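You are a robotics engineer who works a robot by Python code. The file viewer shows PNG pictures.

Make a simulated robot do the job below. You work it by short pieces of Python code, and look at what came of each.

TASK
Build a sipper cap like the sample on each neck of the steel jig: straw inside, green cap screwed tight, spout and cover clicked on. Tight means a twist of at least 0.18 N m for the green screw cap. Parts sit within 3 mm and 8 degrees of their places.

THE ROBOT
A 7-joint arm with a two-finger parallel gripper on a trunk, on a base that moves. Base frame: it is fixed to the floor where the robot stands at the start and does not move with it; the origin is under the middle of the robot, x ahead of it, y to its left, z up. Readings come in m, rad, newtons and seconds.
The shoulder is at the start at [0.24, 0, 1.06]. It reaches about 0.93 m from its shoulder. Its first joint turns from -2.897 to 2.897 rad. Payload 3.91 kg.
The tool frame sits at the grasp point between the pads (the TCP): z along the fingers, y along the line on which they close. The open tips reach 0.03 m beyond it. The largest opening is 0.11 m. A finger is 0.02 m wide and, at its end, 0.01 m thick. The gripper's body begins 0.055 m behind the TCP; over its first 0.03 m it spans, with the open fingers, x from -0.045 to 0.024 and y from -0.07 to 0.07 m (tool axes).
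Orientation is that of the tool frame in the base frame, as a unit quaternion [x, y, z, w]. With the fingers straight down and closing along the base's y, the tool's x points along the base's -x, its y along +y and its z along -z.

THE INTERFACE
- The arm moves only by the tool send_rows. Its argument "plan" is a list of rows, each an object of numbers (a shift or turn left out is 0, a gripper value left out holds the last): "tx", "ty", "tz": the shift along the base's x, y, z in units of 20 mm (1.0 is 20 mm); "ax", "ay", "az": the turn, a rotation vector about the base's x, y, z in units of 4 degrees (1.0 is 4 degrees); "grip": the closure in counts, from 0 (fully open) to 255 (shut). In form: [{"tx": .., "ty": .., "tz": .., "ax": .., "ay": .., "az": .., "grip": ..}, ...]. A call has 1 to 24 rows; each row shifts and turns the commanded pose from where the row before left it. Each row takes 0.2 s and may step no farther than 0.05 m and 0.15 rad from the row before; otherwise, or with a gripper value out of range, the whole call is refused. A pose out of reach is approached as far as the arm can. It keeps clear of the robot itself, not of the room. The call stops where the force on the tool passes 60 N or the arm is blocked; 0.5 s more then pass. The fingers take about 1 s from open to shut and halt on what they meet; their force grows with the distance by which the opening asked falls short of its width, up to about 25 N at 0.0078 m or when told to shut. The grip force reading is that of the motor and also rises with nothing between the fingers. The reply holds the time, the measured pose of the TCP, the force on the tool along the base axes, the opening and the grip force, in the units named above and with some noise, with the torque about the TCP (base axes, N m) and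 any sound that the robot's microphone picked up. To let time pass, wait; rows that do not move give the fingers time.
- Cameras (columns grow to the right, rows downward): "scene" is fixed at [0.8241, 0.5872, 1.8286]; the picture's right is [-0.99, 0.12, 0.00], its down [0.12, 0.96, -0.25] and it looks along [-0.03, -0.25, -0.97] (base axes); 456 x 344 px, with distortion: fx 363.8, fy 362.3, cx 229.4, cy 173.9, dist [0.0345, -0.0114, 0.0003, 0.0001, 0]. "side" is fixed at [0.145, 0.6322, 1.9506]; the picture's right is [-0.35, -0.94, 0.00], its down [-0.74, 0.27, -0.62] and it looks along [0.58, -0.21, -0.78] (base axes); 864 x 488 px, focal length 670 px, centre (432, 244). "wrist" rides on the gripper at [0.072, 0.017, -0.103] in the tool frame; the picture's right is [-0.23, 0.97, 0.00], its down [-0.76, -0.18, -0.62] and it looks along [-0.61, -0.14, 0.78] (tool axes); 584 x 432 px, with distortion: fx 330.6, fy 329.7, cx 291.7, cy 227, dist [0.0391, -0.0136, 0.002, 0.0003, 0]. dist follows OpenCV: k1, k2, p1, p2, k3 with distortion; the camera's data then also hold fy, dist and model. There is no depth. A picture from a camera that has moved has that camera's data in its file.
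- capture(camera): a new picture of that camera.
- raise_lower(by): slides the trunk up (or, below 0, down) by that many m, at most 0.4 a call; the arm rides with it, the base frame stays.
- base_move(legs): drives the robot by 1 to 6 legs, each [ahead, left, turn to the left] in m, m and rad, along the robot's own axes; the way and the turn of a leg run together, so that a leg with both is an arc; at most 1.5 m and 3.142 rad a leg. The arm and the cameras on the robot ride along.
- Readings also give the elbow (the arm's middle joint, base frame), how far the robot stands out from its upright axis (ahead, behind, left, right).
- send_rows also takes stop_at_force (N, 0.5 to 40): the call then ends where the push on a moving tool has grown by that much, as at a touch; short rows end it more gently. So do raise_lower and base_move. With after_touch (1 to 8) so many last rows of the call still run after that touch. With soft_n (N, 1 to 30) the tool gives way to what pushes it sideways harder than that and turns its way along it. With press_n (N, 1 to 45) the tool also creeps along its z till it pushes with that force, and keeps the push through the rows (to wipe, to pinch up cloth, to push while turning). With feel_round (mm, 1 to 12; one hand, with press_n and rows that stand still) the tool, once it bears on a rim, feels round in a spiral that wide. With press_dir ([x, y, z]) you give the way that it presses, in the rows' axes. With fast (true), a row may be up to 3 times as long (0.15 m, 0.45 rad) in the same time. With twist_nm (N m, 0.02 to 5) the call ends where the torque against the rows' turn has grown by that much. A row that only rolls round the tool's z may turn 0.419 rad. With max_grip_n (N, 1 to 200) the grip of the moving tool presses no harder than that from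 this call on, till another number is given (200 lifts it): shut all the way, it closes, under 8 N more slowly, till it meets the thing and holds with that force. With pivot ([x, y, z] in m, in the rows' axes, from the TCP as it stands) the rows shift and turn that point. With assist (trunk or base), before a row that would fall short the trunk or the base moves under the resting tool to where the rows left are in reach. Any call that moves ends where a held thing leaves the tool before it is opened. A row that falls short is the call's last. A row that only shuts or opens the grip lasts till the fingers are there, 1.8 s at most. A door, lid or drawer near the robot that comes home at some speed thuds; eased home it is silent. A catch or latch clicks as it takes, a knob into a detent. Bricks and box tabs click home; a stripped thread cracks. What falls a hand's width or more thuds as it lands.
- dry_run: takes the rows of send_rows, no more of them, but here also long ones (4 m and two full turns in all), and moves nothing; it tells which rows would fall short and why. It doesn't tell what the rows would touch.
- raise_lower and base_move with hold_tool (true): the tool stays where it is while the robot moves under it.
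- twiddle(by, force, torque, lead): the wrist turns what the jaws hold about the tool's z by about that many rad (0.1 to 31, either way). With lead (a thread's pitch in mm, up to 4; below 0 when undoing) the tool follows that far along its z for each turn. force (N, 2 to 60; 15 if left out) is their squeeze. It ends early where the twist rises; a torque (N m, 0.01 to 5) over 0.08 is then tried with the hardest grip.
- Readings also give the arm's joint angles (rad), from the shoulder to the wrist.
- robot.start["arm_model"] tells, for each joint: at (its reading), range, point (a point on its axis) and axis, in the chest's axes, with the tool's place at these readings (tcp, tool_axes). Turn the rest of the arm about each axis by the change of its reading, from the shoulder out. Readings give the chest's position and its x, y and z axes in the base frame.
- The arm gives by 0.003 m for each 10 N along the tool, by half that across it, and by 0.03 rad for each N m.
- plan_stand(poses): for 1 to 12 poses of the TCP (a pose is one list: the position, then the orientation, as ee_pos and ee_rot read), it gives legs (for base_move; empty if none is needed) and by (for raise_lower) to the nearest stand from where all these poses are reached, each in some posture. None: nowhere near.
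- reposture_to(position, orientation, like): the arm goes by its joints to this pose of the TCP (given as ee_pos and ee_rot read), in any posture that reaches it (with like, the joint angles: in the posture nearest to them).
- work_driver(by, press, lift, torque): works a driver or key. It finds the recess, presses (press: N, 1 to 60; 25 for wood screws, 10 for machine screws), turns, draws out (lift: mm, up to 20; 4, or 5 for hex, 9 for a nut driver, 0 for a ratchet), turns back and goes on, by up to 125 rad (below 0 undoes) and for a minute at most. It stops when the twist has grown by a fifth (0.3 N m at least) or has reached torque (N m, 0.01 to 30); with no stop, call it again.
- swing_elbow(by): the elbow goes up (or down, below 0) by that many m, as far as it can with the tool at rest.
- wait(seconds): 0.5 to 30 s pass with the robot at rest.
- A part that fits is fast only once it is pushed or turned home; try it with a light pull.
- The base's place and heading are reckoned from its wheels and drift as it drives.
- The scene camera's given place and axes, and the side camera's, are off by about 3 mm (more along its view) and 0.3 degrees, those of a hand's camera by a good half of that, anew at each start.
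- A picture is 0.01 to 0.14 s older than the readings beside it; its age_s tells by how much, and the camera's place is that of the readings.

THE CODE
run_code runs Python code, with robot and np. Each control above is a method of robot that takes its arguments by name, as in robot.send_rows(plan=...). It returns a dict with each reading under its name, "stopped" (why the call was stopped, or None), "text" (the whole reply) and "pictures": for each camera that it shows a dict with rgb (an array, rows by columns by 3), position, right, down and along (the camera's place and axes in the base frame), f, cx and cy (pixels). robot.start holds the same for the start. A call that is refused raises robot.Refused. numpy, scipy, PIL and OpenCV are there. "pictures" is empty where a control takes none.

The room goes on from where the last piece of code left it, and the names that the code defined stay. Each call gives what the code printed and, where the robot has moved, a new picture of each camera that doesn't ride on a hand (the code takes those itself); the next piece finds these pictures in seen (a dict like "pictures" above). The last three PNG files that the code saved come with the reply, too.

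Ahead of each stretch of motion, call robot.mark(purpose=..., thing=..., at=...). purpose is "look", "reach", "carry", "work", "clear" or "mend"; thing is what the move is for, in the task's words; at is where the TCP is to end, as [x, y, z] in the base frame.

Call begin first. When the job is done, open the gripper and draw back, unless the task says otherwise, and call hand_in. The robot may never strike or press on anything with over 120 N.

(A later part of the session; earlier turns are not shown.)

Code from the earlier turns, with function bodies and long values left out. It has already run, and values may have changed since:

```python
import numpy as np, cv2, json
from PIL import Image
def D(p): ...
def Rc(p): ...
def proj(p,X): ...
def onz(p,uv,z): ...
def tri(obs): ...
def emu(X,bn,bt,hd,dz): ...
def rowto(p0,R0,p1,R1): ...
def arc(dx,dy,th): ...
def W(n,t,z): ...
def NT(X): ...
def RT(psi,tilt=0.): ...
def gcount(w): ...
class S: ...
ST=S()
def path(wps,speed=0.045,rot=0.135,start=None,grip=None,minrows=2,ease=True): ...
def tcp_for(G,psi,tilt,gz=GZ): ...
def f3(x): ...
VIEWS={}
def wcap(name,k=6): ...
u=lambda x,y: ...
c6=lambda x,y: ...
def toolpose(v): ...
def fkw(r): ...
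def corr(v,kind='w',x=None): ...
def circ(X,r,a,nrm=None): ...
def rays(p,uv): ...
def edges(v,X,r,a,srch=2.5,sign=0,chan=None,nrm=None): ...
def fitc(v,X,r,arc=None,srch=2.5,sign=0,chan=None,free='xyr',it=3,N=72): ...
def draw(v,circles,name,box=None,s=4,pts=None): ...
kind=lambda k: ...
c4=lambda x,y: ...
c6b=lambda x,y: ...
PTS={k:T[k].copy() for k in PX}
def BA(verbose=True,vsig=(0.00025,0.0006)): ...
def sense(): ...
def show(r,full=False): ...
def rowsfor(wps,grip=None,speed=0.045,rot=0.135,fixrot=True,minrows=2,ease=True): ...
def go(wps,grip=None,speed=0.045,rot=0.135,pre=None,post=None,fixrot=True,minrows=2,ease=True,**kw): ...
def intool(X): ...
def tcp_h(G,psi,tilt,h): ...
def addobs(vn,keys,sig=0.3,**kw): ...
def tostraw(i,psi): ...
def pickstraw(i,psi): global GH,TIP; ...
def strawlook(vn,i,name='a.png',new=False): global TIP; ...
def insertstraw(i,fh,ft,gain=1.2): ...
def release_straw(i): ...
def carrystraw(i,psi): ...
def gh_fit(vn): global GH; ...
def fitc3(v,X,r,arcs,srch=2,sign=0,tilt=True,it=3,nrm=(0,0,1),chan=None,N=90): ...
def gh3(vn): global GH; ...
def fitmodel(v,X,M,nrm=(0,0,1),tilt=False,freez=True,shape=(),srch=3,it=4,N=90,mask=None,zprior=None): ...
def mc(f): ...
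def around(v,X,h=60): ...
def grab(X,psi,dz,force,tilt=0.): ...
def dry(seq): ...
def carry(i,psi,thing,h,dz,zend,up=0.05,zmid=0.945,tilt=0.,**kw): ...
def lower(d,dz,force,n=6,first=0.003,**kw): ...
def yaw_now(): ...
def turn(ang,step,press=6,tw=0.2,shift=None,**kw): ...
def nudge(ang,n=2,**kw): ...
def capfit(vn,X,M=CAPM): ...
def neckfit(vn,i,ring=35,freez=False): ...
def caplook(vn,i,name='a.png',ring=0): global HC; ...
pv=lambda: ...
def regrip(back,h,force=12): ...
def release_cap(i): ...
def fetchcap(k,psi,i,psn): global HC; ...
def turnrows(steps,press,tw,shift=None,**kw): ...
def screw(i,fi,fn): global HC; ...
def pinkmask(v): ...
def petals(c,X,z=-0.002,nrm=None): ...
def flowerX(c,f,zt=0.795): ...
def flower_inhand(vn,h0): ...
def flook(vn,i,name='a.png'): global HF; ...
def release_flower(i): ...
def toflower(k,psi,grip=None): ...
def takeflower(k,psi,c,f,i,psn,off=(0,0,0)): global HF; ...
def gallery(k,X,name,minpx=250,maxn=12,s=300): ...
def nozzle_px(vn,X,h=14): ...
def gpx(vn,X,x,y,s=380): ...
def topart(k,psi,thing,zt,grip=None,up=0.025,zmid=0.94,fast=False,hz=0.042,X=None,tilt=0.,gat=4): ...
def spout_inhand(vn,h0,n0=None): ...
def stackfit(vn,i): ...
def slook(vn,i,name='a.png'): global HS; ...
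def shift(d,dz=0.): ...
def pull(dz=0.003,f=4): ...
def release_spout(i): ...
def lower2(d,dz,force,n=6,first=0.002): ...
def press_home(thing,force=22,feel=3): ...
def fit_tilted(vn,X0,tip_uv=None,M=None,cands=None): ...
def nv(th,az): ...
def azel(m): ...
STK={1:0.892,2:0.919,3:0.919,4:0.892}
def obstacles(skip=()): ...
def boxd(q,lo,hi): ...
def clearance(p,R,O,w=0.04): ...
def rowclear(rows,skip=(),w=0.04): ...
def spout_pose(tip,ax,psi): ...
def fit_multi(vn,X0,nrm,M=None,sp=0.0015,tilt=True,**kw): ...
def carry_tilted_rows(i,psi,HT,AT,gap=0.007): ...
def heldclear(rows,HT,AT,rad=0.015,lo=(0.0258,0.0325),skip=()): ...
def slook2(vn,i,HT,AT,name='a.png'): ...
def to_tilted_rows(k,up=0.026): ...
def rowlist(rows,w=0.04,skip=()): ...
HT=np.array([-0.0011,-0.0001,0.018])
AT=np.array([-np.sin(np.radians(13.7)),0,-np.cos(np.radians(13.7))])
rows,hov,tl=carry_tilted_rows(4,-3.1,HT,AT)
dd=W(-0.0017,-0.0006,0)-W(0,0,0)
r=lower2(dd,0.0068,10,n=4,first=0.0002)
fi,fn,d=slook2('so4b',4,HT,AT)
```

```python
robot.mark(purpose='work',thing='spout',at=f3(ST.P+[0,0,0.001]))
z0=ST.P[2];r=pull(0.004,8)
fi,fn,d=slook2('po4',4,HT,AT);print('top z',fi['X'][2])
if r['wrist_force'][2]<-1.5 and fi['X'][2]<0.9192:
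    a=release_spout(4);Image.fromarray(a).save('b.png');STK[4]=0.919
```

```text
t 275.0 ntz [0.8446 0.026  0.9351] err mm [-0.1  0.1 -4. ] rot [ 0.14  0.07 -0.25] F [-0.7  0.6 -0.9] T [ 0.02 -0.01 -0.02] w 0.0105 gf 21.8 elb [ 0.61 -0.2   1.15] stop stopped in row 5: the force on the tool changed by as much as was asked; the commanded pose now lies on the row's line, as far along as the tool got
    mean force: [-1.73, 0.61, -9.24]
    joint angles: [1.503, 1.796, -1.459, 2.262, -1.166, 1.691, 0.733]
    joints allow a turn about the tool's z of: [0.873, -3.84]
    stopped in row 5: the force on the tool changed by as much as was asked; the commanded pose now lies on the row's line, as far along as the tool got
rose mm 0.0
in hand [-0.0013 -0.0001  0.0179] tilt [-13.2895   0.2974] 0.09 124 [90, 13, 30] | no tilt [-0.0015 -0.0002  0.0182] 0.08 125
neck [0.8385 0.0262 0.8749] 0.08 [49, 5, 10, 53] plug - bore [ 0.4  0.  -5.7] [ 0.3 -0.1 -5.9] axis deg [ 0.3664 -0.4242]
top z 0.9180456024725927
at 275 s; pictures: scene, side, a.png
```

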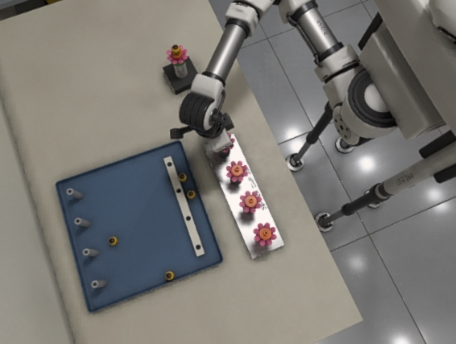

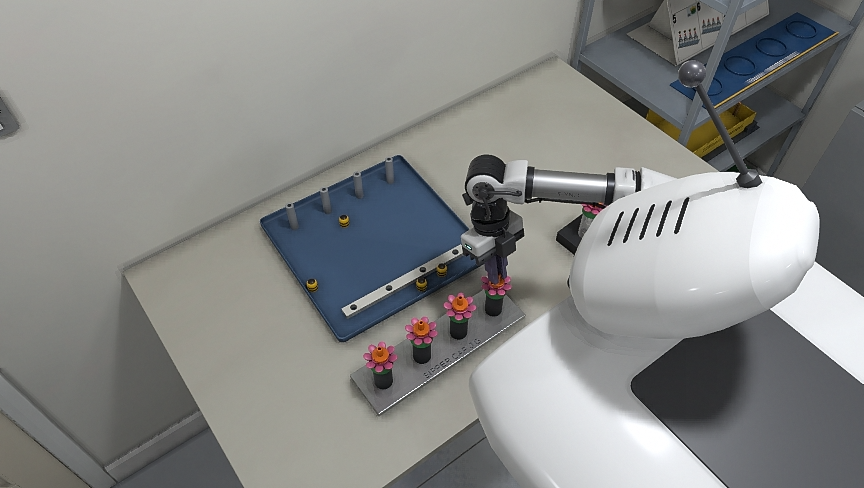

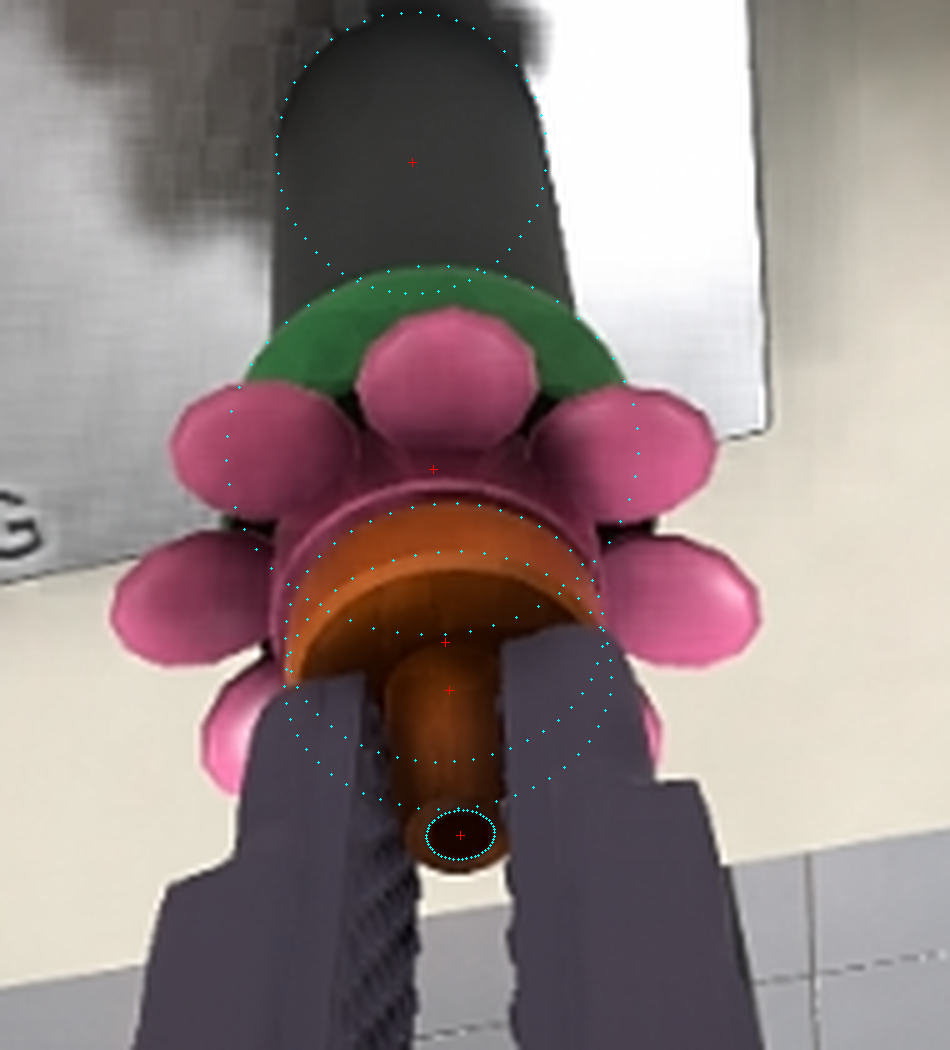

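```python
a=release_spout(4);STK[4]=0.919
ims=[]
for vn,k in [('ho4','b4'),('ho4','b3'),('go4a','b4'),('go4a','b3')]:
    c=corr(VIEWS[vn]);X={'b4':W(0.979,0.051,0.8),'b3':W(0.974,0.108,0.8)}[k];q=proj(c,X)[0]
    ims.append(draw(c,[],None,(q[0]-45,q[1]-45,q[0]+45,q[1]+45),6)[:540,:540]);print(vn,k,q,(int(q[0]-45),int(q[1]-45)))
Image.fromarray(np.vstack([np.hstack(ims[:2]),np.hstack(ims[2:])])).save('a.png')
Image.fromarray(gallery('b3',W(0.974,0.108,0.8),'',minpx=100)).save('b.png')
Image.fromarray(gallery('b1',W(1.11,0.29,0.8),'',minpx=60,maxn=8)).save('c.png')
```

```text
t 275.7 ntz [0.8446 0.026  0.9352] err mm [-0.1  0.  -3.9] rot [ 0.13  0.06 -0.25] F [-0.7  0.7  0.5] T [0.   0.01 0.02] w 0.0375 gf 0.1 elb [ 0.61 -0.2   1.15] stop None
    mean force: [-0.24, -0.12, 0.17]
    joint angles: [1.503, 1.796, -1.457, 2.262, -1.166, 1.691, 0.733]
    joints allow a turn about the tool's z of: [0.873, -3.84]
spout done [0.8389 0.026  0.918 ] 0.08 146 tilt [ 0.6743 -0.5042] vs neck [ 0.4 -0.2 43.1]
ho4 b4 [162.4014 154.2032] (117, 109)
ho4 b3 [ 69.6026 177.7524] (24, 132)
go4a b4 [142.5204 174.0028] (97, 129)
go4a b3 [ 38.6543 199.9511] (-6, 154)
Traceback (most recent call last):
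  File "code122", line 6, in <module>
    Image.fromarray(np.vstack([np.hstack(ims[:2]),np.hstack(ims[2:])])).save('a.png')
                    ~~~~~~~~~^^^^^^^^^^^^^^^^^^^^^^^^^^^^^^^^^^^^^^^^^
ValueError: all the input array dimensions except for the concatenation axis must match exactly, but along dimension 1, the array at index 0 has size 1080 and the array at index 1 has size 1074
at 276 s; pictures: scene, side
```

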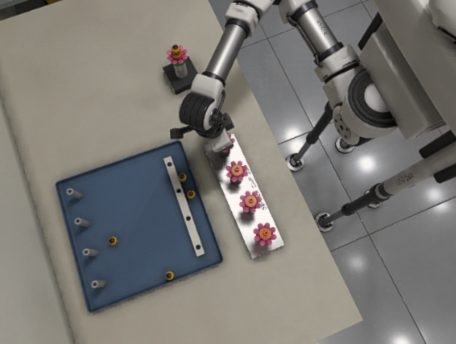

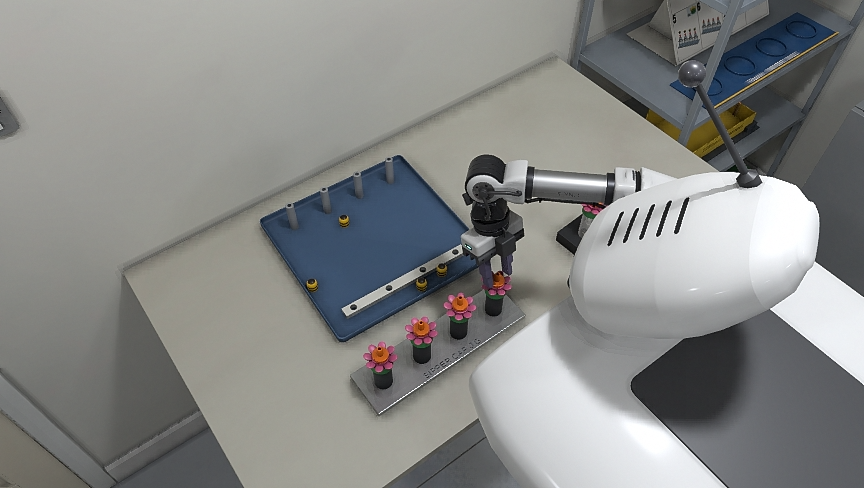

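```python
ims=[cv2.resize(i,(540,540)) for i in ims]
Image.fromarray(np.vstack([np.hstack(ims[:2]),np.hstack(ims[2:])])).save('a.png')
Image.fromarray(gallery('b3',W(0.974,0.108,0.8),'',minpx=100)).save('b.png')
Image.fromarray(gallery('b1',W(1.11,0.29,0.8),'',minpx=60,maxn=8)).save('c.png')
```

```text
b3 [('go4', 1205), ('go4a', 1195), ('tg3', 1037), ('go2', 1033), ('is3b', 958), ('rs3', 940), ('ho4', 896), ('ho2', 801), ('tg4c', 714), ('sg2', 703), ('dg4', 680), ('rs2', 602), ('is2', 596), ('cg2', 585), ('po2', 577), ('so2', 573), ('do2', 567), ('hf3', 557), ('v1', 518), ('co2', 507), ('is3', 453), ('cs2', 409), ('v8', 377), ('v7', 373), ('v6', 252), ('rg3', 233), ('v5', 222), ('cg4', 173)]
b1 [('ho2', 3201), ('gg1', 2522), ('gf1', 2429), ('hg1', 1539), ('hf1', 1527), ('sg1', 522), ('cg1', 466), ('so2', 293), ('po2', 276), ('v1', 257), ('v0', 89), ('do2', 63)]
at 276 s; pictures: a.png, b.png, c.png
```

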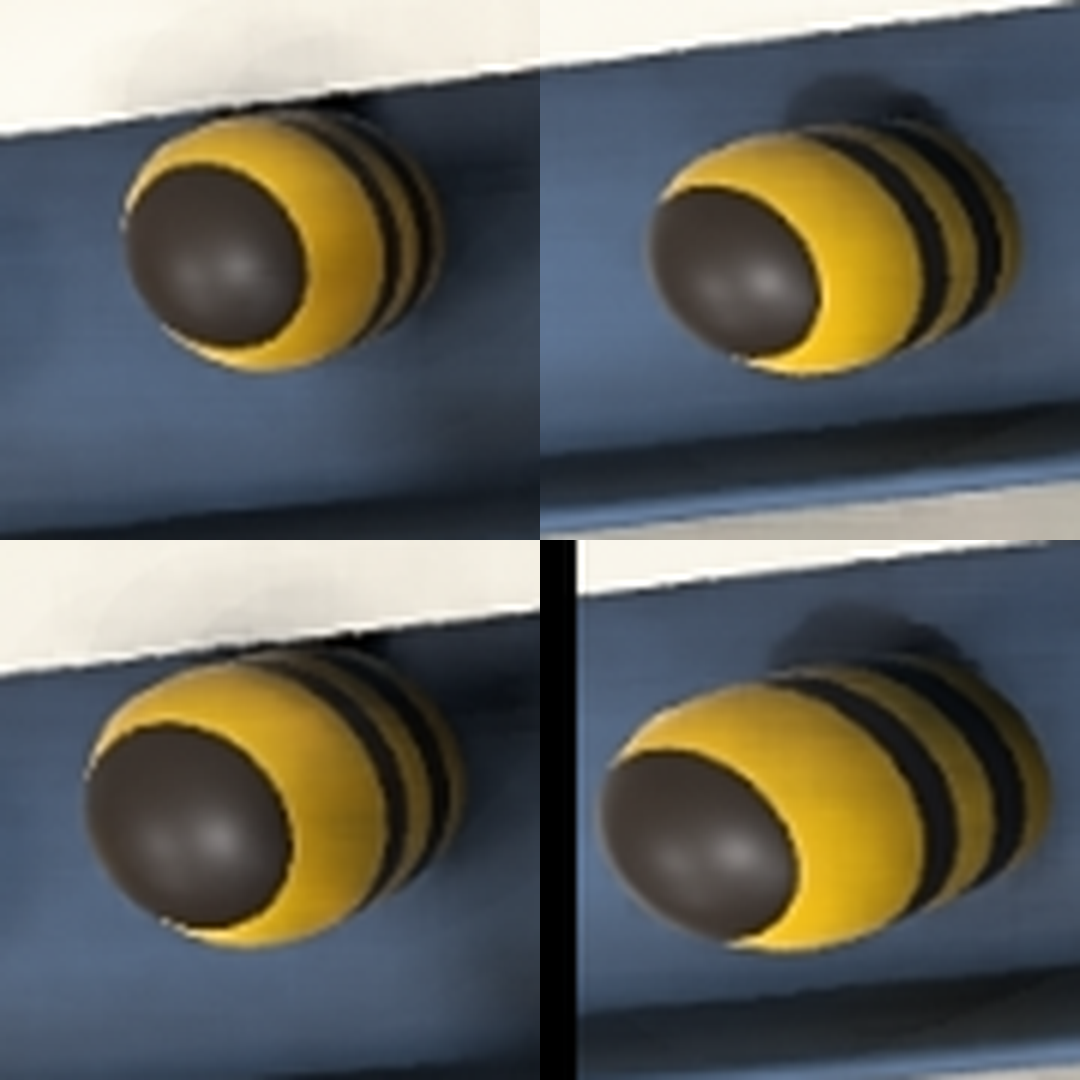

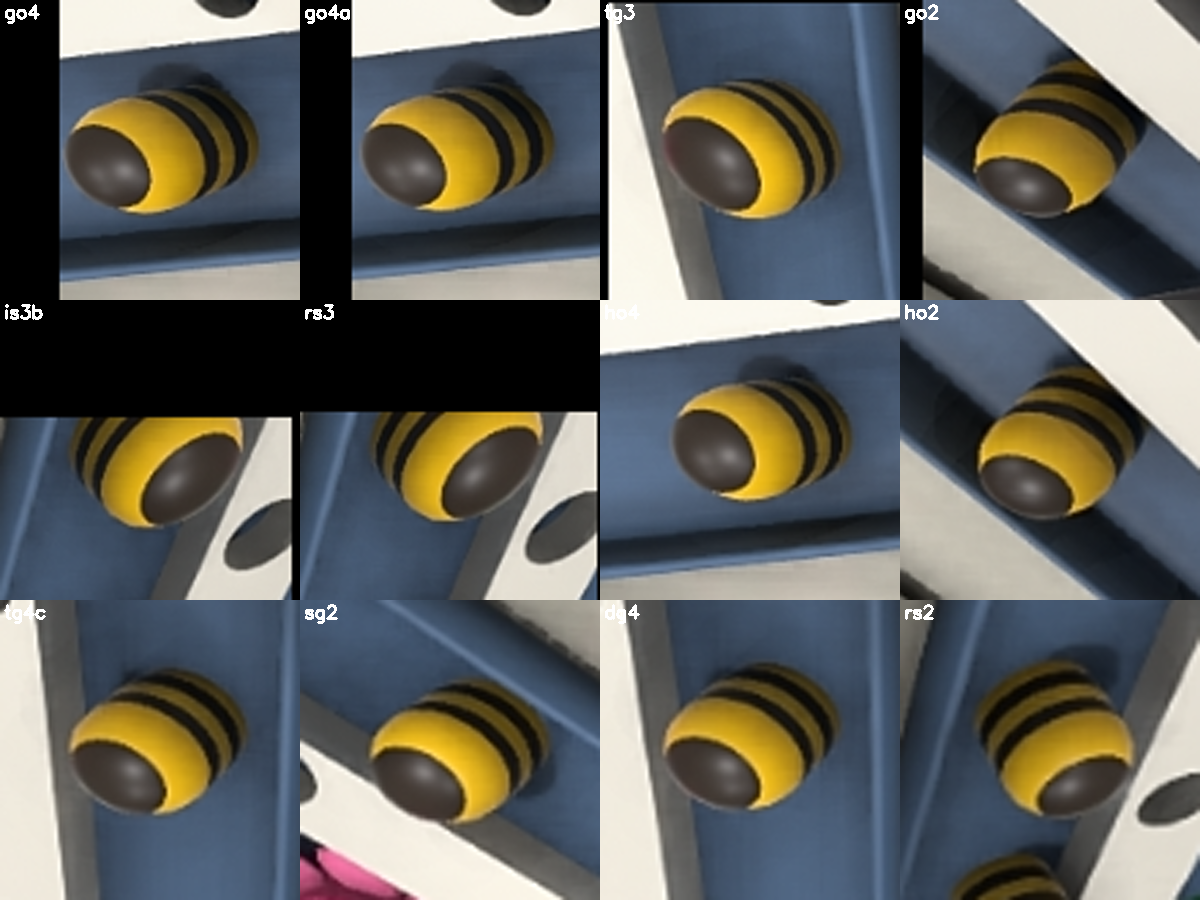

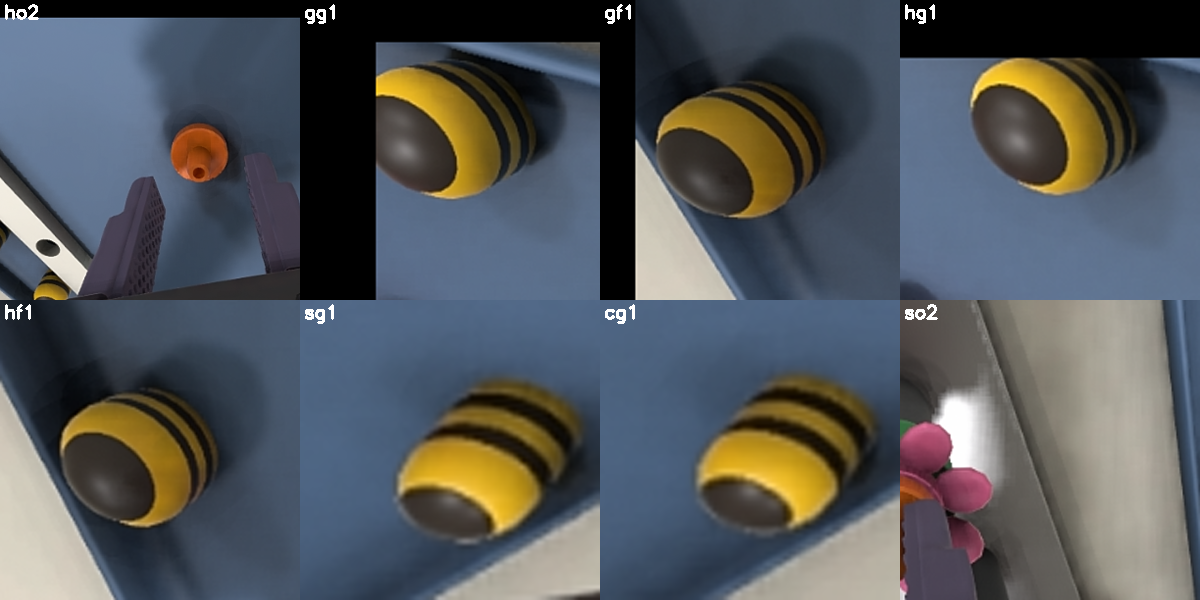

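```python
def ymap(rgb):
    R,G,B=[rgb[...,i].astype(np.float32) for i in range(3)]
    s=(G-B)/(G+12);ok=np.clip((G/(R+1)-0.56)/0.08,0,1)
    return np.clip((s-0.15)/0.4,0,1)*ok
ANG=np.linspace(0,2*np.pi,40,endpoint=False)
def beeprof(b):
    # b: r,h1,h2,h3,h4,hc,rd,hd,hb,hcap  (metres, from the base)
    r,h1,h2,h3,h4,hc,rd,hd,hb,hcap=b;L=[]
    for za,zb,col in[(0,h1,1),(h1,h2,0),(h2,h3,1),(h3,h4,0)]: L.append((col,[(za,r),(zb,r)]))
    zs=np.linspace(h4,hb,7);rr=[r if z<hc else rd*np.sqrt(max(1e-4,1-((z-hc)/hd)**2)) for z in zs]
    L.append((1,list(zip(zs,rr))));rb=rr[-1]
    L.append((0,[(hb+hcap*np.sin(a),rb*np.cos(a)) for a in(0,0.4,0.8,1.2)]))
    return L
def beerender(c,X,b,box,nrm=np.array([0,0,1.]),S=6):
    w,h=box[2]-box[0],box[3]-box[1];im=np.zeros((h*S,w*S),np.uint8)
    for col,rings in beeprof(b):
        P_=np.vstack([circ(X+nrm*z,r,ANG,nrm) for z,r in rings]);q=(proj(c,P_)-[box[0],box[1]]+0.5)*S-0.5
        hull=cv2.convexHull(np.round(q*16).astype(np.int32));cv2.fillConvexPoly(im,hull,255*col,cv2.LINE_AA,4)
    return cv2.GaussianBlur(cv2.resize(im.astype(np.float32)/255,(w,h),interpolation=cv2.INTER_AREA),(0,0),0.8)
def beebox(c,X,m=0.022):
    q=proj(c,X+[0,0,0.014])[0];dz=(Rc(c)@(X-c['position']))[2];h=int(m*330/dz*1.2)
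    return (max(0,int(q[0])-h),max(0,int(q[1])-h),min(584,int(q[0])+h),min(432,int(q[1])+h))
B0=np.array([0.0108,0.003,0.0065,0.010,0.0135,0.017,0.0108,0.011,0.025,0.003])
def lsq(fun,x0,step,it=8):
    x=np.array(x0,float);r=fun(x);lam=1e-2
    for i in range(it):
        J=np.array([(fun(x+np.eye(len(x))[j]*step[j])-fun(x-np.eye(len(x))[j]*step[j]))/2 for j in range(len(x))]).T
        A=J.T@J;g=J.T@r;ok=False
        for t in range(5):
            dx=-np.linalg.solve(A+lam*np.diag(np.diag(A)+1e-6),g)*step;r2=fun(x+dx)
            if r2@r2<r@r: x=x+dx;r=r2;lam/=4;ok=True;break
            lam*=6
        if not ok or np.abs(dx/step).max()<0.05: break
    return x,r
def beexy(vn,X0,b,freez=False):
    c=corr(VIEWS[vn]);box=beebox(c,X0);Y=ymap(c['rgb'][box[1]:box[3],box[0]:box[2]]);X=np.array(X0,float)
    for sg in(4,1.5,0):
        bl=(lambda a:cv2.GaussianBlur(a,(0,0),sg)) if sg else (lambda a:a);Yb=bl(Y)
        x,r=lsq(lambda x:(bl(beerender(c,np.r_[x[:2],x[2] if freez else X[2]],b,box))-Yb).ravel(),X[:3 if freez else 2],np.ones(3 if freez else 2)*0.0003)
        X[:len(x)]=x
    return X,float(np.sqrt((r@r)/Y.sum()))
import time;t0=time.time()
OB={}
for k,X0,vs in[('b3',W(0.974,0.108,0.7845),['go4a','tg3','ho4','tg4c','sg2','rs2','hf3']),('b4',W(0.979,0.051,0.7845),['go4a','ho4','tg4c']),('b1',W(1.11,0.29,0.7845),['gf1','hf1','sg1'])]:
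    for vn in vs:
        X,e=beexy(vn,X0,B0);OB[(k,vn)]=X;print(k,vn,NT(X),round(e,3))
print(time.time()-t0)
```

```text
b3 go4a [0.9743 0.1104 0.7845] 0.313
b3 tg3 [0.9767 0.109  0.7845] 0.284
b3 ho4 [0.976  0.1087 0.7845] 0.309
b3 tg4c [0.9756 0.1093 0.7845] 0.282
b3 sg2 [0.9775 0.1081 0.7845] 0.283
b3 rs2 [0.976  0.1064 0.7845] 0.331
b3 hf3 [0.9735 0.1089 0.7845] 0.315
b4 go4a [0.9797 0.0531 0.7845] 0.333
b4 ho4 [0.9815 0.0514 0.7845] 0.345
b4 tg4c [0.9808 0.0523 0.7845] 0.293
b1 gf1 [1.1092 0.2948 0.7845] 0.34
b1 hf1 [1.1083 0.2955 0.7845] 0.288
b1 sg1 [1.1135 0.296  0.7845] 0.336
4.9807868003845215
at 276 s; pictures: none, as the robot has not moved
```

```python
use=[('b3','go4a'),('b3','tg3'),('b3','ho4'),('b3','tg4c'),('b3','sg2'),('b3','rs2'),('b4','go4a'),('b1','gf1'),('b1','hf1'),('b1','sg1')]
DATA=[]
for k,vn in use:
    c=corr(VIEWS[vn]);box=beebox(c,OB[(k,vn)]);DATA.append((c,box,ymap(c['rgb'][box[1]:box[3],box[0]:box[2]])))
b=B0.copy();Xs=[OB[u].copy() for u in use]
for rep in range(5):
    b,r=lsq(lambda b:np.concatenate([(beerender(c,X,b,box)-Y).ravel() for (c,box,Y),X in zip(DATA,Xs)]),b,np.ones(10)*0.0002,it=3)
    for j,(c,box,Y) in enumerate(DATA):
        x,_=lsq(lambda x:(beerender(c,np.r_[x,0.7845],b,box)-Y).ravel(),Xs[j][:2],np.ones(2)*0.0002,it=3);Xs[j][:2]=x
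    print(np.round(b*1000,2),r@r)
for u,X in zip(use,Xs): print(u,NT(X))
ims=[]
for (c,box,Y),X in zip(DATA,Xs):
    im=cv2.resize(np.clip(c['rgb'][box[1]:box[3],box[0]:box[2]],0,255).astype(np.uint8),(280,280),interpolation=cv2.INTER_CUBIC)
    m=cv2.resize(beerender(c,X,b,box),(280,280),interpolation=cv2.INTER_CUBIC)>0.5
    cs,_=cv2.findContours(m.astype(np.uint8),cv2.RETR_LIST,cv2.CHAIN_APPROX_NONE);cv2.drawContours(im,cs,-1,(0,255,255),1);ims.append(im)
Image.fromarray(np.vstack([np.hstack(ims[:5]),np.hstack(ims[5:])])).save('a.png')
```

```text
[10.4   1.63  5.73 10.19 13.18 13.59 10.93 15.01 24.47  4.49] 677.41785
[10.3   1.56  5.52 10.11 13.02 14.07 10.82 14.14 24.33 11.52] 648.07306
[10.26  1.55  5.48 10.08 12.99 14.43 10.79 13.59 24.3  18.41] 644.7621
[10.26  1.55  5.48 10.08 12.99 14.43 10.79 13.59 24.3  18.41] 643.51746
[10.26  1.55  5.48 10.08 12.99 14.43 10.79 13.59 24.3  18.41] 643.37305
('b3', 'go4a') [0.9743 0.1104 0.7845]
('b3', 'tg3') [0.9767 0.109  0.7845]
('b3', 'ho4') [0.976  0.1087 0.7845]
('b3', 'tg4c') [0.9756 0.1094 0.7845]
('b3', 'sg2') [0.9776 0.1081 0.7845]
('b3', 'rs2') [0.9761 0.1062 0.7845]
('b4', 'go4a') [0.9797 0.0531 0.7845]
('b1', 'gf1') [1.1092 0.2947 0.7845]
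('b1', 'hf1') [1.1083 0.2954 0.7845]
('b1', 'sg1') [1.1139 0.2959 0.7845]
at 276 s; pictures: a.png
```

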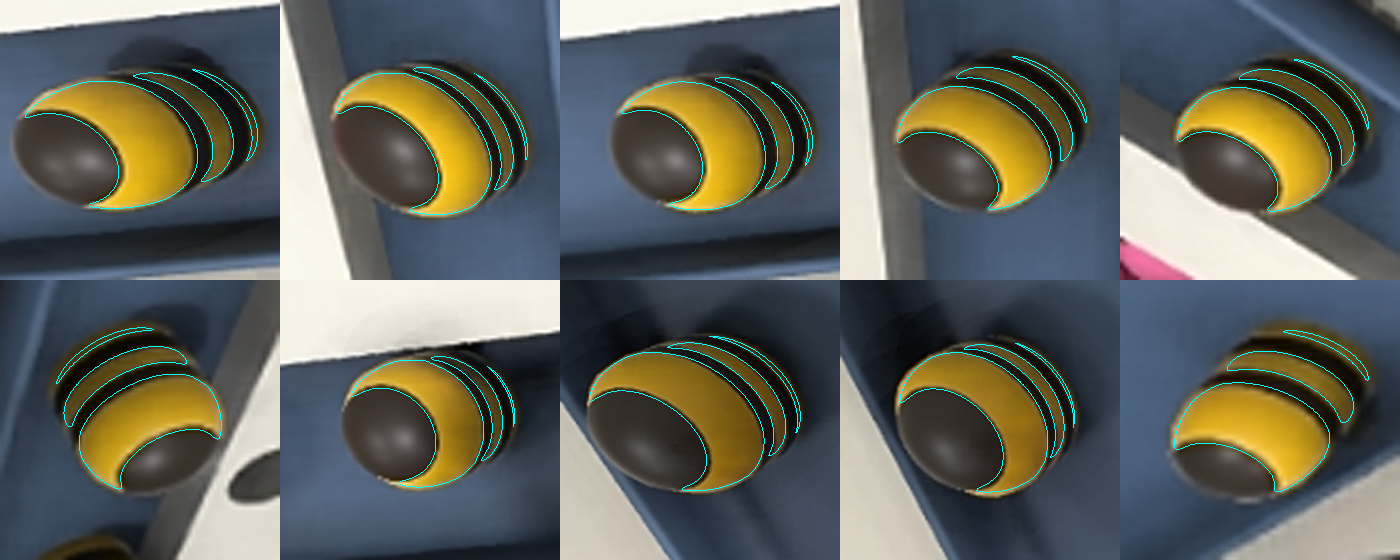

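```python
b[9]=0.004
res_={}
for k,X0,vs in[('b3',W(0.976,0.1085,0.7845),['go4a','go4','tg3','ho4','tg4c','sg2','rs2','hf3','is2','cg2','po2','co2','dg4','v1','v8','v7','cs2','ho2','go2']),('b4',W(0.9805,0.052,0.7845),['go4a','ho4','tg4c','go4','dg4','hf3','v1','v8','v7']),('b1',W(1.109,0.295,0.7845),['gf1','hf1','sg1','cg1','hg1','v1']),('b2',W(1.223,0.146,0.7845),list(VIEWS))]:
    obs=[]
    for vn in vs:
        c=corr(VIEWS[vn]);Xc=Rc(c)@(X0-c['position']);q=proj(c,X0+[0,0,0.014])[0]
        if Xc[2]<0.06 or not(25<q[0]<560 and 25<q[1]<290): continue
        box=beebox(c,X0);
        if ymap(c['rgb'][box[1]:box[3],box[0]:box[2]]).sum()<60: continue
        X,e=beexy(vn,X0,b)
        if e<0.36: obs.append((vn,c,proj(c,X+[0,0,0.018])[0],X,e))
    Xt,er=tri([(o[1],o[2]) for o in obs]);res_[k]=Xt
    print(k,NT(Xt),[(o[0],round(e*1000,1)) for o,e in zip(obs,er)])
```

```text
b3 [0.9749 0.1082 0.8042] [('go4a', np.float64(0.5)), ('go4', np.float64(1.4)), ('tg3', np.float64(0.7)), ('ho4', np.float64(1.4)), ('tg4c', np.float64(0.3)), ('sg2', np.float64(0.9)), ('rs2', np.float64(0.1)), ('hf3', np.float64(0.8)), ('is2', np.float64(0.0)), ('cg2', np.float64(1.2)), ('po2', np.float64(0.4)), ('co2', np.float64(0.9)), ('dg4', np.float64(1.1)), ('cs2', np.float64(0.6)), ('ho2', np.float64(0.5)), ('go2', np.float64(0.3))]
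b4 [0.9802 0.051  0.8044] [('go4a', np.float64(0.8)), ('ho4', np.float64(1.5)), ('tg4c', np.float64(0.6)), ('go4', np.float64(1.0)), ('dg4', np.float64(0.7))]
b1 [1.1097 0.2942 0.8046] [('gf1', np.float64(0.9)), ('hf1', np.float64(1.0)), ('sg1', np.float64(1.0)), ('cg1', np.float64(0.4)), ('hg1', np.float64(0.7)), ('v1', np.float64(0.9))]
b2 [1.2209 0.1474 0.804 ] [('v1', np.float64(1.8)), ('v2', np.float64(0.3)), ('v3', np.float64(0.5)), ('v4', np.float64(0.5)), ('hg2', np.float64(0.2)), ('gg2', np.float64(1.2)), ('gf2', np.float64(0.9))]
at 276 s; pictures: none, as the robot has not moved
```

```python
BM=b*0.99;BM[9]=0.004;BOFF=0.002;ZF=0.7845
for k in res_: PTS[k]=np.r_[res_[k][:2],ZF]
c=corr(VIEWS['ho4'])
for uv in[(117+60/6,109+128/6),(117+480/6,109+75/6),(290,62),(295,100)]: print('strip edge',NT(onz(c,uv,0.797)))
def to_bee_rows(k,psi,up,hz=0.070,grip=0.036,fast=False,zm=None,dx=None):
    X=PTS[k]+(0 if dx is None else dx);hov=X+[0,0,hz];P0=ST.P.copy();dps=psi-ST.psi;a0=-ST.Ra.apply([0,0,1]);P1=P0+a0*up
    mid=P0*0.5+hov*0.5;mid[2]=P1[2]-0.008 if zm is None else zm;pre=hov+[0,0,0.03]+(P0-hov)*[0.04,0.04,0]
    rows=rowsfor([(P1,ST.psi,ST.tilt),(mid,ST.psi+dps*0.55,ST.tilt*0.4),(pre,psi,0.),(hov,psi,0.)],rot=0.28 if fast else 0.135)
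    return rows,hov
rows,hov=to_bee_rows('b4',-np.pi,0.028);rowlist(rows);print(robot.dry_run(plan=rows+[{'tz':-1.75}])['text'])
print(clearance(PTS['b4']+[0,0,0.035],RT(-np.pi),obstacles(),0.036))
```

```text
strip edge [0.9939 0.0681 0.797 ]
strip edge [0.9926 0.0288 0.797 ]
strip edge [ 1.0123 -0.0245  0.797 ]
strip edge [ 0.9949 -0.0243  0.797 ]
[0.848 0.026 0.957] {'fing': 0.006, 'body': 0.092, 'wrist': 0.152, 'cam': 0.135}
[0.888 0.033 0.959] {'fing': 0.029, 'body': 0.101, 'wrist': 0.161, 'cam': 0.164}
[0.928 0.042 0.947] {'fing': 0.051, 'body': 0.095, 'wrist': 0.15, 'cam': 0.185}
[0.959 0.047 0.916] {'fing': 0.077, 'body': 0.086, 'wrist': 0.127, 'cam': 0.185}
[0.977 0.05  0.876] {'fing': 0.095, 'body': 0.071, 'wrist': 0.103, 'cam': 0.178}
[0.98  0.051 0.854] {'fing': 0.098, 'body': 0.065, 'wrist': 0.092, 'cam': 0.172}
every row is in reach
{'fing': np.float64(0.09997937534078506), 'body': np.float64(0.06243589535090123), 'wrist': np.float64(0.06716625508422439), 'cam': np.float64(0.161652740536433)}
at 276 s; pictures: scene, side
```

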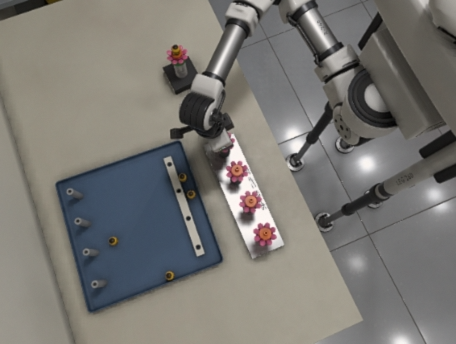

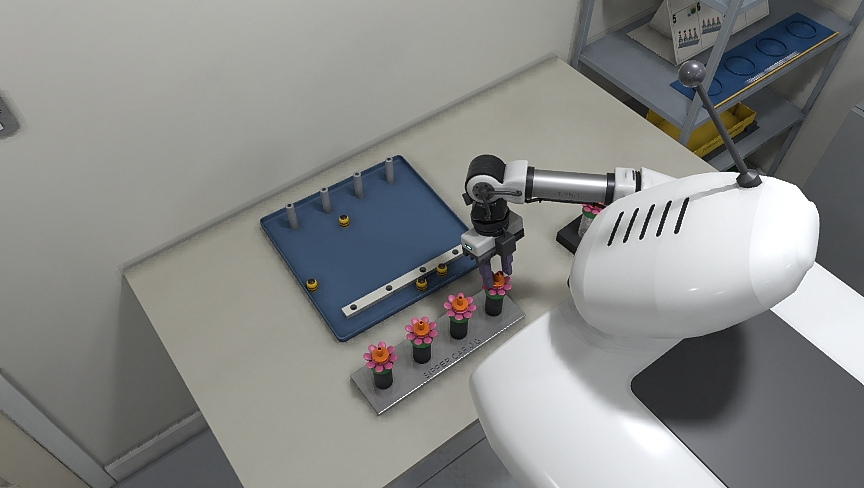

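```python
dx=W(-0.002,0,0)-W(0,0,0)
rows,hov=to_bee_rows('b4',-np.pi,0.028,dx=dx)
robot.mark(purpose='reach',thing='cover',at=f3(hov-[0,0,0.035]))
r=robot.send_rows(plan=rows);ST.p=hov;ST.psi=-np.pi;ST.tilt=0.;show(r)
def fingermask(c):
    a=cv2.GaussianBlur(c['rgb'].astype(np.float32),(0,0),1.0);R,G,B=a[...,0],a[...,1],a[...,2]
    m=((B>G*1.08)&(R>G*0.97)&(R<B*1.05)).astype(np.uint8);m=cv2.morphologyEx(m,cv2.MORPH_OPEN,np.ones((3,3),np.uint8))
    return cv2.dilate(m,np.ones((5,5),np.uint8))>0
def beefit(vn,X0,nrm=np.array([0,0,1.]),free='xy',masked=True,name=None,coarse=(4,1.5,0)):
    """X0: true base centre; free: xy, xyz, xyzt"""
    c=corr(VIEWS[vn]);Xm=np.array(X0,float)+nrm*BOFF;box=beebox(c,Xm);sl=np.s_[box[1]:box[3],box[0]:box[2]];Y=ymap(c['rgb'][sl]);Wt=1-fingermask(c)[sl].astype(np.float32) if masked else np.ones_like(Y)
    x=np.r_[Xm+nrm*0.015,nrm[:2]/nrm[2]];n={'xy':2,'xyz':3,'xyzt':5}[free];step=np.r_[[0.0002]*3,0.01,0.01]
    def un(y):
        y=np.r_[y,x[len(y):]];m=np.r_[y[3:],1.];m/=np.linalg.norm(m);return y[:3]-m*0.015,m
    for sg in coarse:
        bl=(lambda a:cv2.GaussianBlur(a,(0,0),sg)) if sg else (lambda a:a);m_=n if sg<2 else 2
        def fun(y):
            X,m=un(y);return bl((beerender(c,X,BM,box,m)-Y)*Wt).ravel()
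        y,r=lsq(fun,x[:m_],step[:m_]);x[:m_]=y
    X,m=un(x);f=dict(X=X-m*BOFF,nrm=m,e=float(np.sqrt((r@r)/max(1,(Y*Wt).sum()))))
    if name:
        im=cv2.resize(np.clip(c['rgb'][sl],0,255).astype(np.uint8),None,fx=6,fy=6,interpolation=cv2.INTER_CUBIC)
        for mm,col in((beerender(c,X,BM,box,m),(0,255,255)),(Wt,(255,0,0))):
            cs,_=cv2.findContours((cv2.resize(mm,None,fx=6,fy=6,interpolation=cv2.INTER_CUBIC)>0.5).astype(np.uint8),cv2.RETR_LIST,cv2.CHAIN_APPROX_NONE);cv2.drawContours(im,cs,-1,col,1)
        Image.fromarray(im).save(name)
    return f
v=wcap('hb4',10);f=beefit('hb4',PTS['b4'],name='a.png');print(NT(f['X']),f['e']);f3_=beefit('hb4',f['X'],free='xyz');print(NT(f3_['X']),f3_['e'])
draw(corr(v),[],'b.png',None,2);
```

```text
t 277.3 ntz [0.9782 0.0486 0.8553] err mm [-0.  -2.4  0.8] rot [0.07 0.08 0.05] F [ 0.8  0.5 -0.4] T [-0.01  0.   -0.01] w 0.0375 gf 0.0 elb [ 0.7  -0.18  1.1 ] stop None
    joint angles: [1.243, 1.696, -1.653, 2.035, -1.492, 1.442, 0.782]
    joints allow a turn about the tool's z of: [2.269, -3.665]
[0.9815 0.0513 0.7845] 0.310518741607666
[0.9799 0.0517 0.7807] 0.290781706571579
at 277 s; pictures: scene, side, a.png, b.png
```

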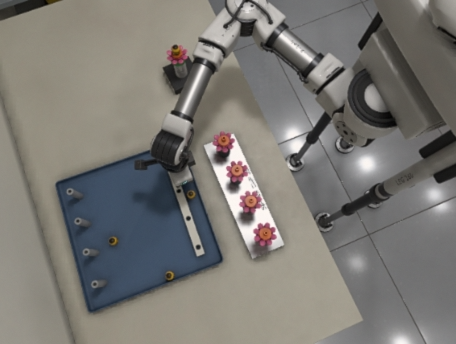

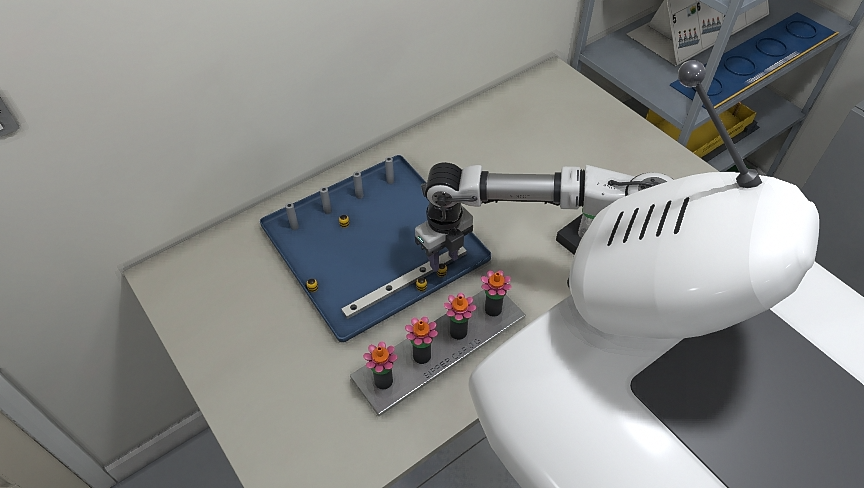

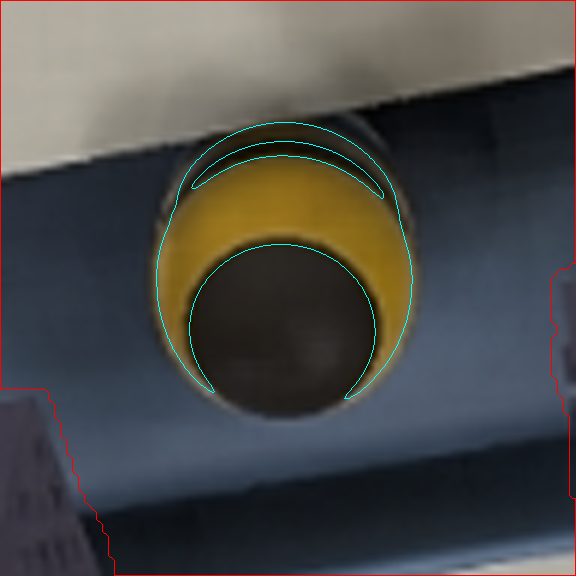

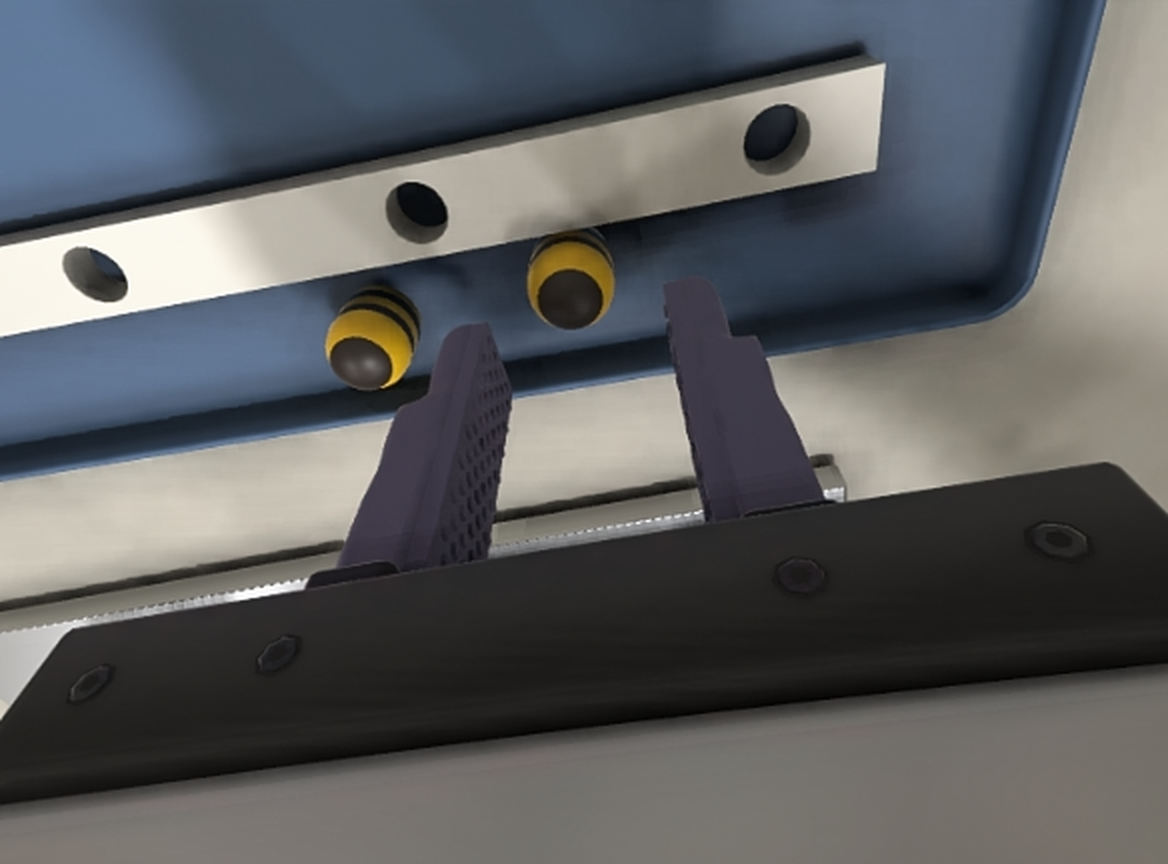

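```python
c=corr(VIEWS['hb4']);se=[NT(onz(c,uv,0.797)) for uv in[(480/2,249/2),(680/2,211/2)]];print(se)
Xb=f['X'].copy();nb=NT(Xb);ng=min(nb[0]-0.001,np.mean([s[0] for s in se])-0.0137);G=W(ng,nb[1]-0.0005,ZF+0.0355);print(NT(G))
r=go([(G,-np.pi,0.)],speed=0.014,post=[{'tz':0}],stop_at_force=8)
v=wcap('gb4a',10);f=beefit('gb4a',Xb,name='a.png');print(NT(f['X']),f['e'],'in tool',intool(f['X']))
draw(corr(v),[],'b.png',(180,60,400,260),4);
```

```text
[array([0.9935, 0.0714, 0.797 ]), array([0.9916, 0.0217, 0.797 ])]
[0.9788 0.0508 0.82  ]
t 279.2 ntz [0.9791 0.0512 0.8193] err mm [ 0.3  0.5 -0.7] rot [ 0.13 -0.04  0.13] F [ 0.   0.4 -0.2] T [-0.   -0.01  0.  ] w 0.0375 gf 0.0 elb [ 0.71 -0.18  1.08] stop None
    joint angles: [1.227, 1.632, -1.717, 2.026, -1.58, 1.412, 0.798]
    joints allow a turn about the tool's z of: [2.094, -3.665]
[0.981  0.0511 0.7845] 0.3597409725189209 in tool [0.0018 0.0002 0.0348]
at 279 s; pictures: scene, side, a.png, b.png
```

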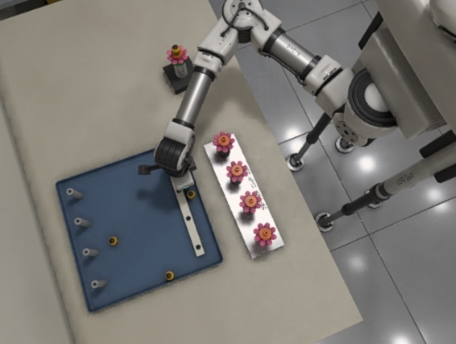

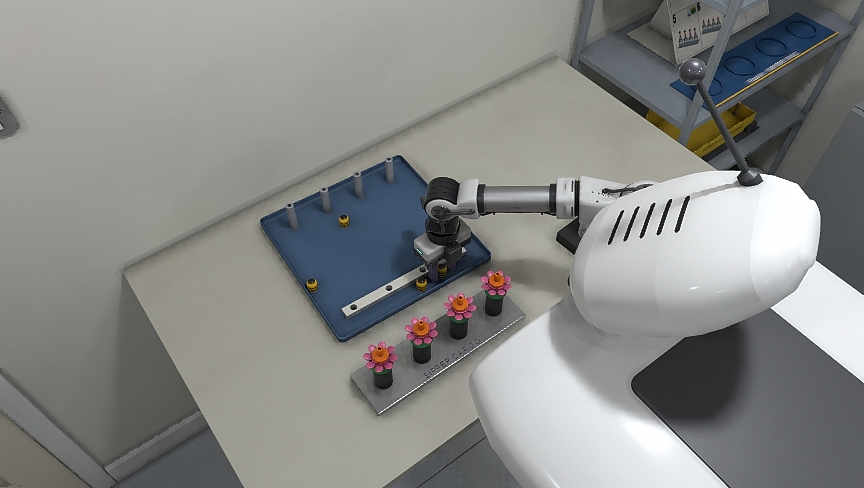

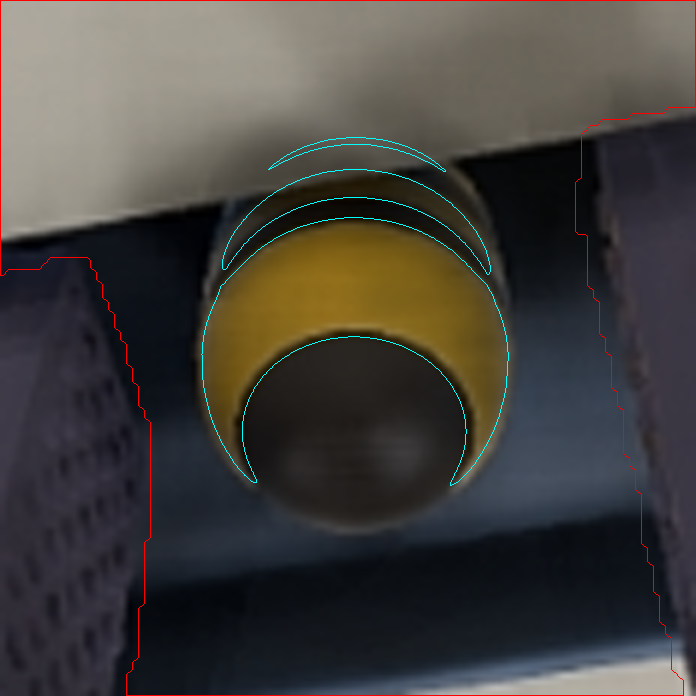

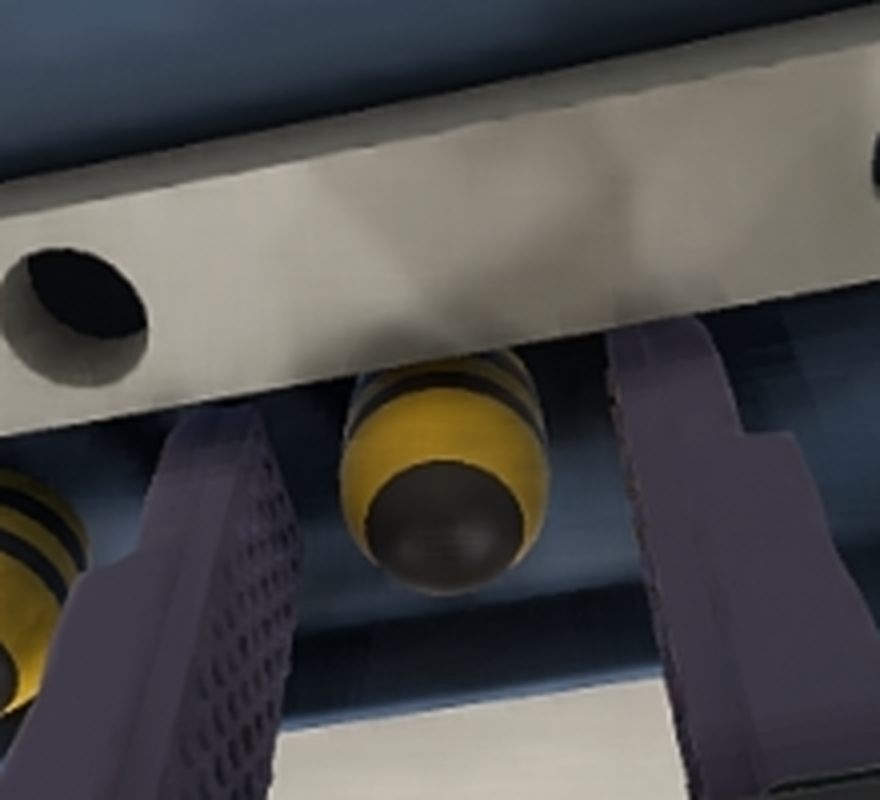

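```python
r=robot.send_rows(plan=[{'grip':255}],max_grip_n=22);show(r)
v=wcap('gb4',10);f=beefit('gb4',f['X'],name='a.png');HB=intool(f['X']);print(NT(f['X']),f['e'],'in tool',HB)
ZT=0.9178
def carry_bee_rows(i,psi,HB,gap=0.005,rot=0.135):
    nk=PTS['neck%d'%i];hov=tcp_h(np.r_[nk[:2],ZT+gap],psi,0.,HB);P0=ST.P.copy();dps=psi-ST.psi;L=np.linalg.norm((hov-P0)[:2])
    def at(s,z): fr=s/L;p=P0*(1-fr)+hov*fr;p[2]=z;return p
    wps=[(at(0,P0[2]+0.025),ST.psi,0.),(at(0.12*L,P0[2]+0.095),ST.psi+dps*0.2,0.),(at(0.55*L,hov[2]+0.016),ST.psi+dps*0.65,0.),(at(L-0.012,hov[2]+0.02),psi,0.),(at(L,hov[2]+0.011),psi,0.)]
    rows=rowsfor(wps,speed=0.04,rot=rot)+[{'tz':-0.007/0.02},{'tz':-0.004/0.02}]
    return rows,hov
rows,hov=carry_bee_rows(4,-np.pi,HB);rowlist(rows,0.021);print(robot.dry_run(plan=rows)['text'])
```

```text
t 280.3 ntz [0.9791 0.0511 0.8193] err mm [ 0.3  0.4 -0.7] rot [ 0.13 -0.05  0.13] F [-0.5  0.7  0.3] T [ 0.03  0.02 -0.02] w 0.0203 gf 19.6 elb [ 0.7  -0.18  1.08] stop None
    mean force: [0.19, 0.1, 0.37]
    joint angles: [1.227, 1.632, -1.717, 2.028, -1.58, 1.412, 0.798]
    joints allow a turn about the tool's z of: [2.094, -3.665]
[0.9811 0.0513 0.7845] 0.36260125041007996 in tool [ 0.002  -0.0001  0.0348]
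[0.979 0.051 0.837] {'fing': 0.097, 'body': 0.061, 'wrist': 0.079, 'cam': 0.165}
[0.976 0.05  0.874] {'fing': 0.094, 'body': 0.068, 'wrist': 0.101, 'cam': 0.175}
[0.965 0.048 0.908] {'fing': 0.083, 'body': 0.085, 'wrist': 0.121, 'cam': 0.184}
[0.947 0.045 0.94 ] {'fing': 0.067, 'body': 0.093, 'wrist': 0.142, 'cam': 0.191}
[0.921 0.04  0.965] {'fing': 0.057, 'body': 0.105, 'wrist': 0.162, 'cam': 0.19}
[0.888 0.034 0.975] {'fing': 0.04, 'body': 0.111, 'wrist': 0.171, 'cam': 0.176}
[0.852 0.027 0.978] {'fing': 0.028, 'body': 0.114, 'wrist': 0.174, 'cam': 0.16}
[0.837 0.024 0.969] {'fing': 0.019, 'body': 0.105, 'wrist': 0.165, 'cam': 0.146}
[0.837 0.024 0.962] {'fing': 0.012, 'body': 0.098, 'wrist': 0.158, 'cam': 0.14}
[0.837 0.024 0.958] {'fing': 0.008, 'body': 0.094, 'wrist': 0.154, 'cam': 0.136}
every row is in reach
at 280 s; pictures: scene, side, a.png
```

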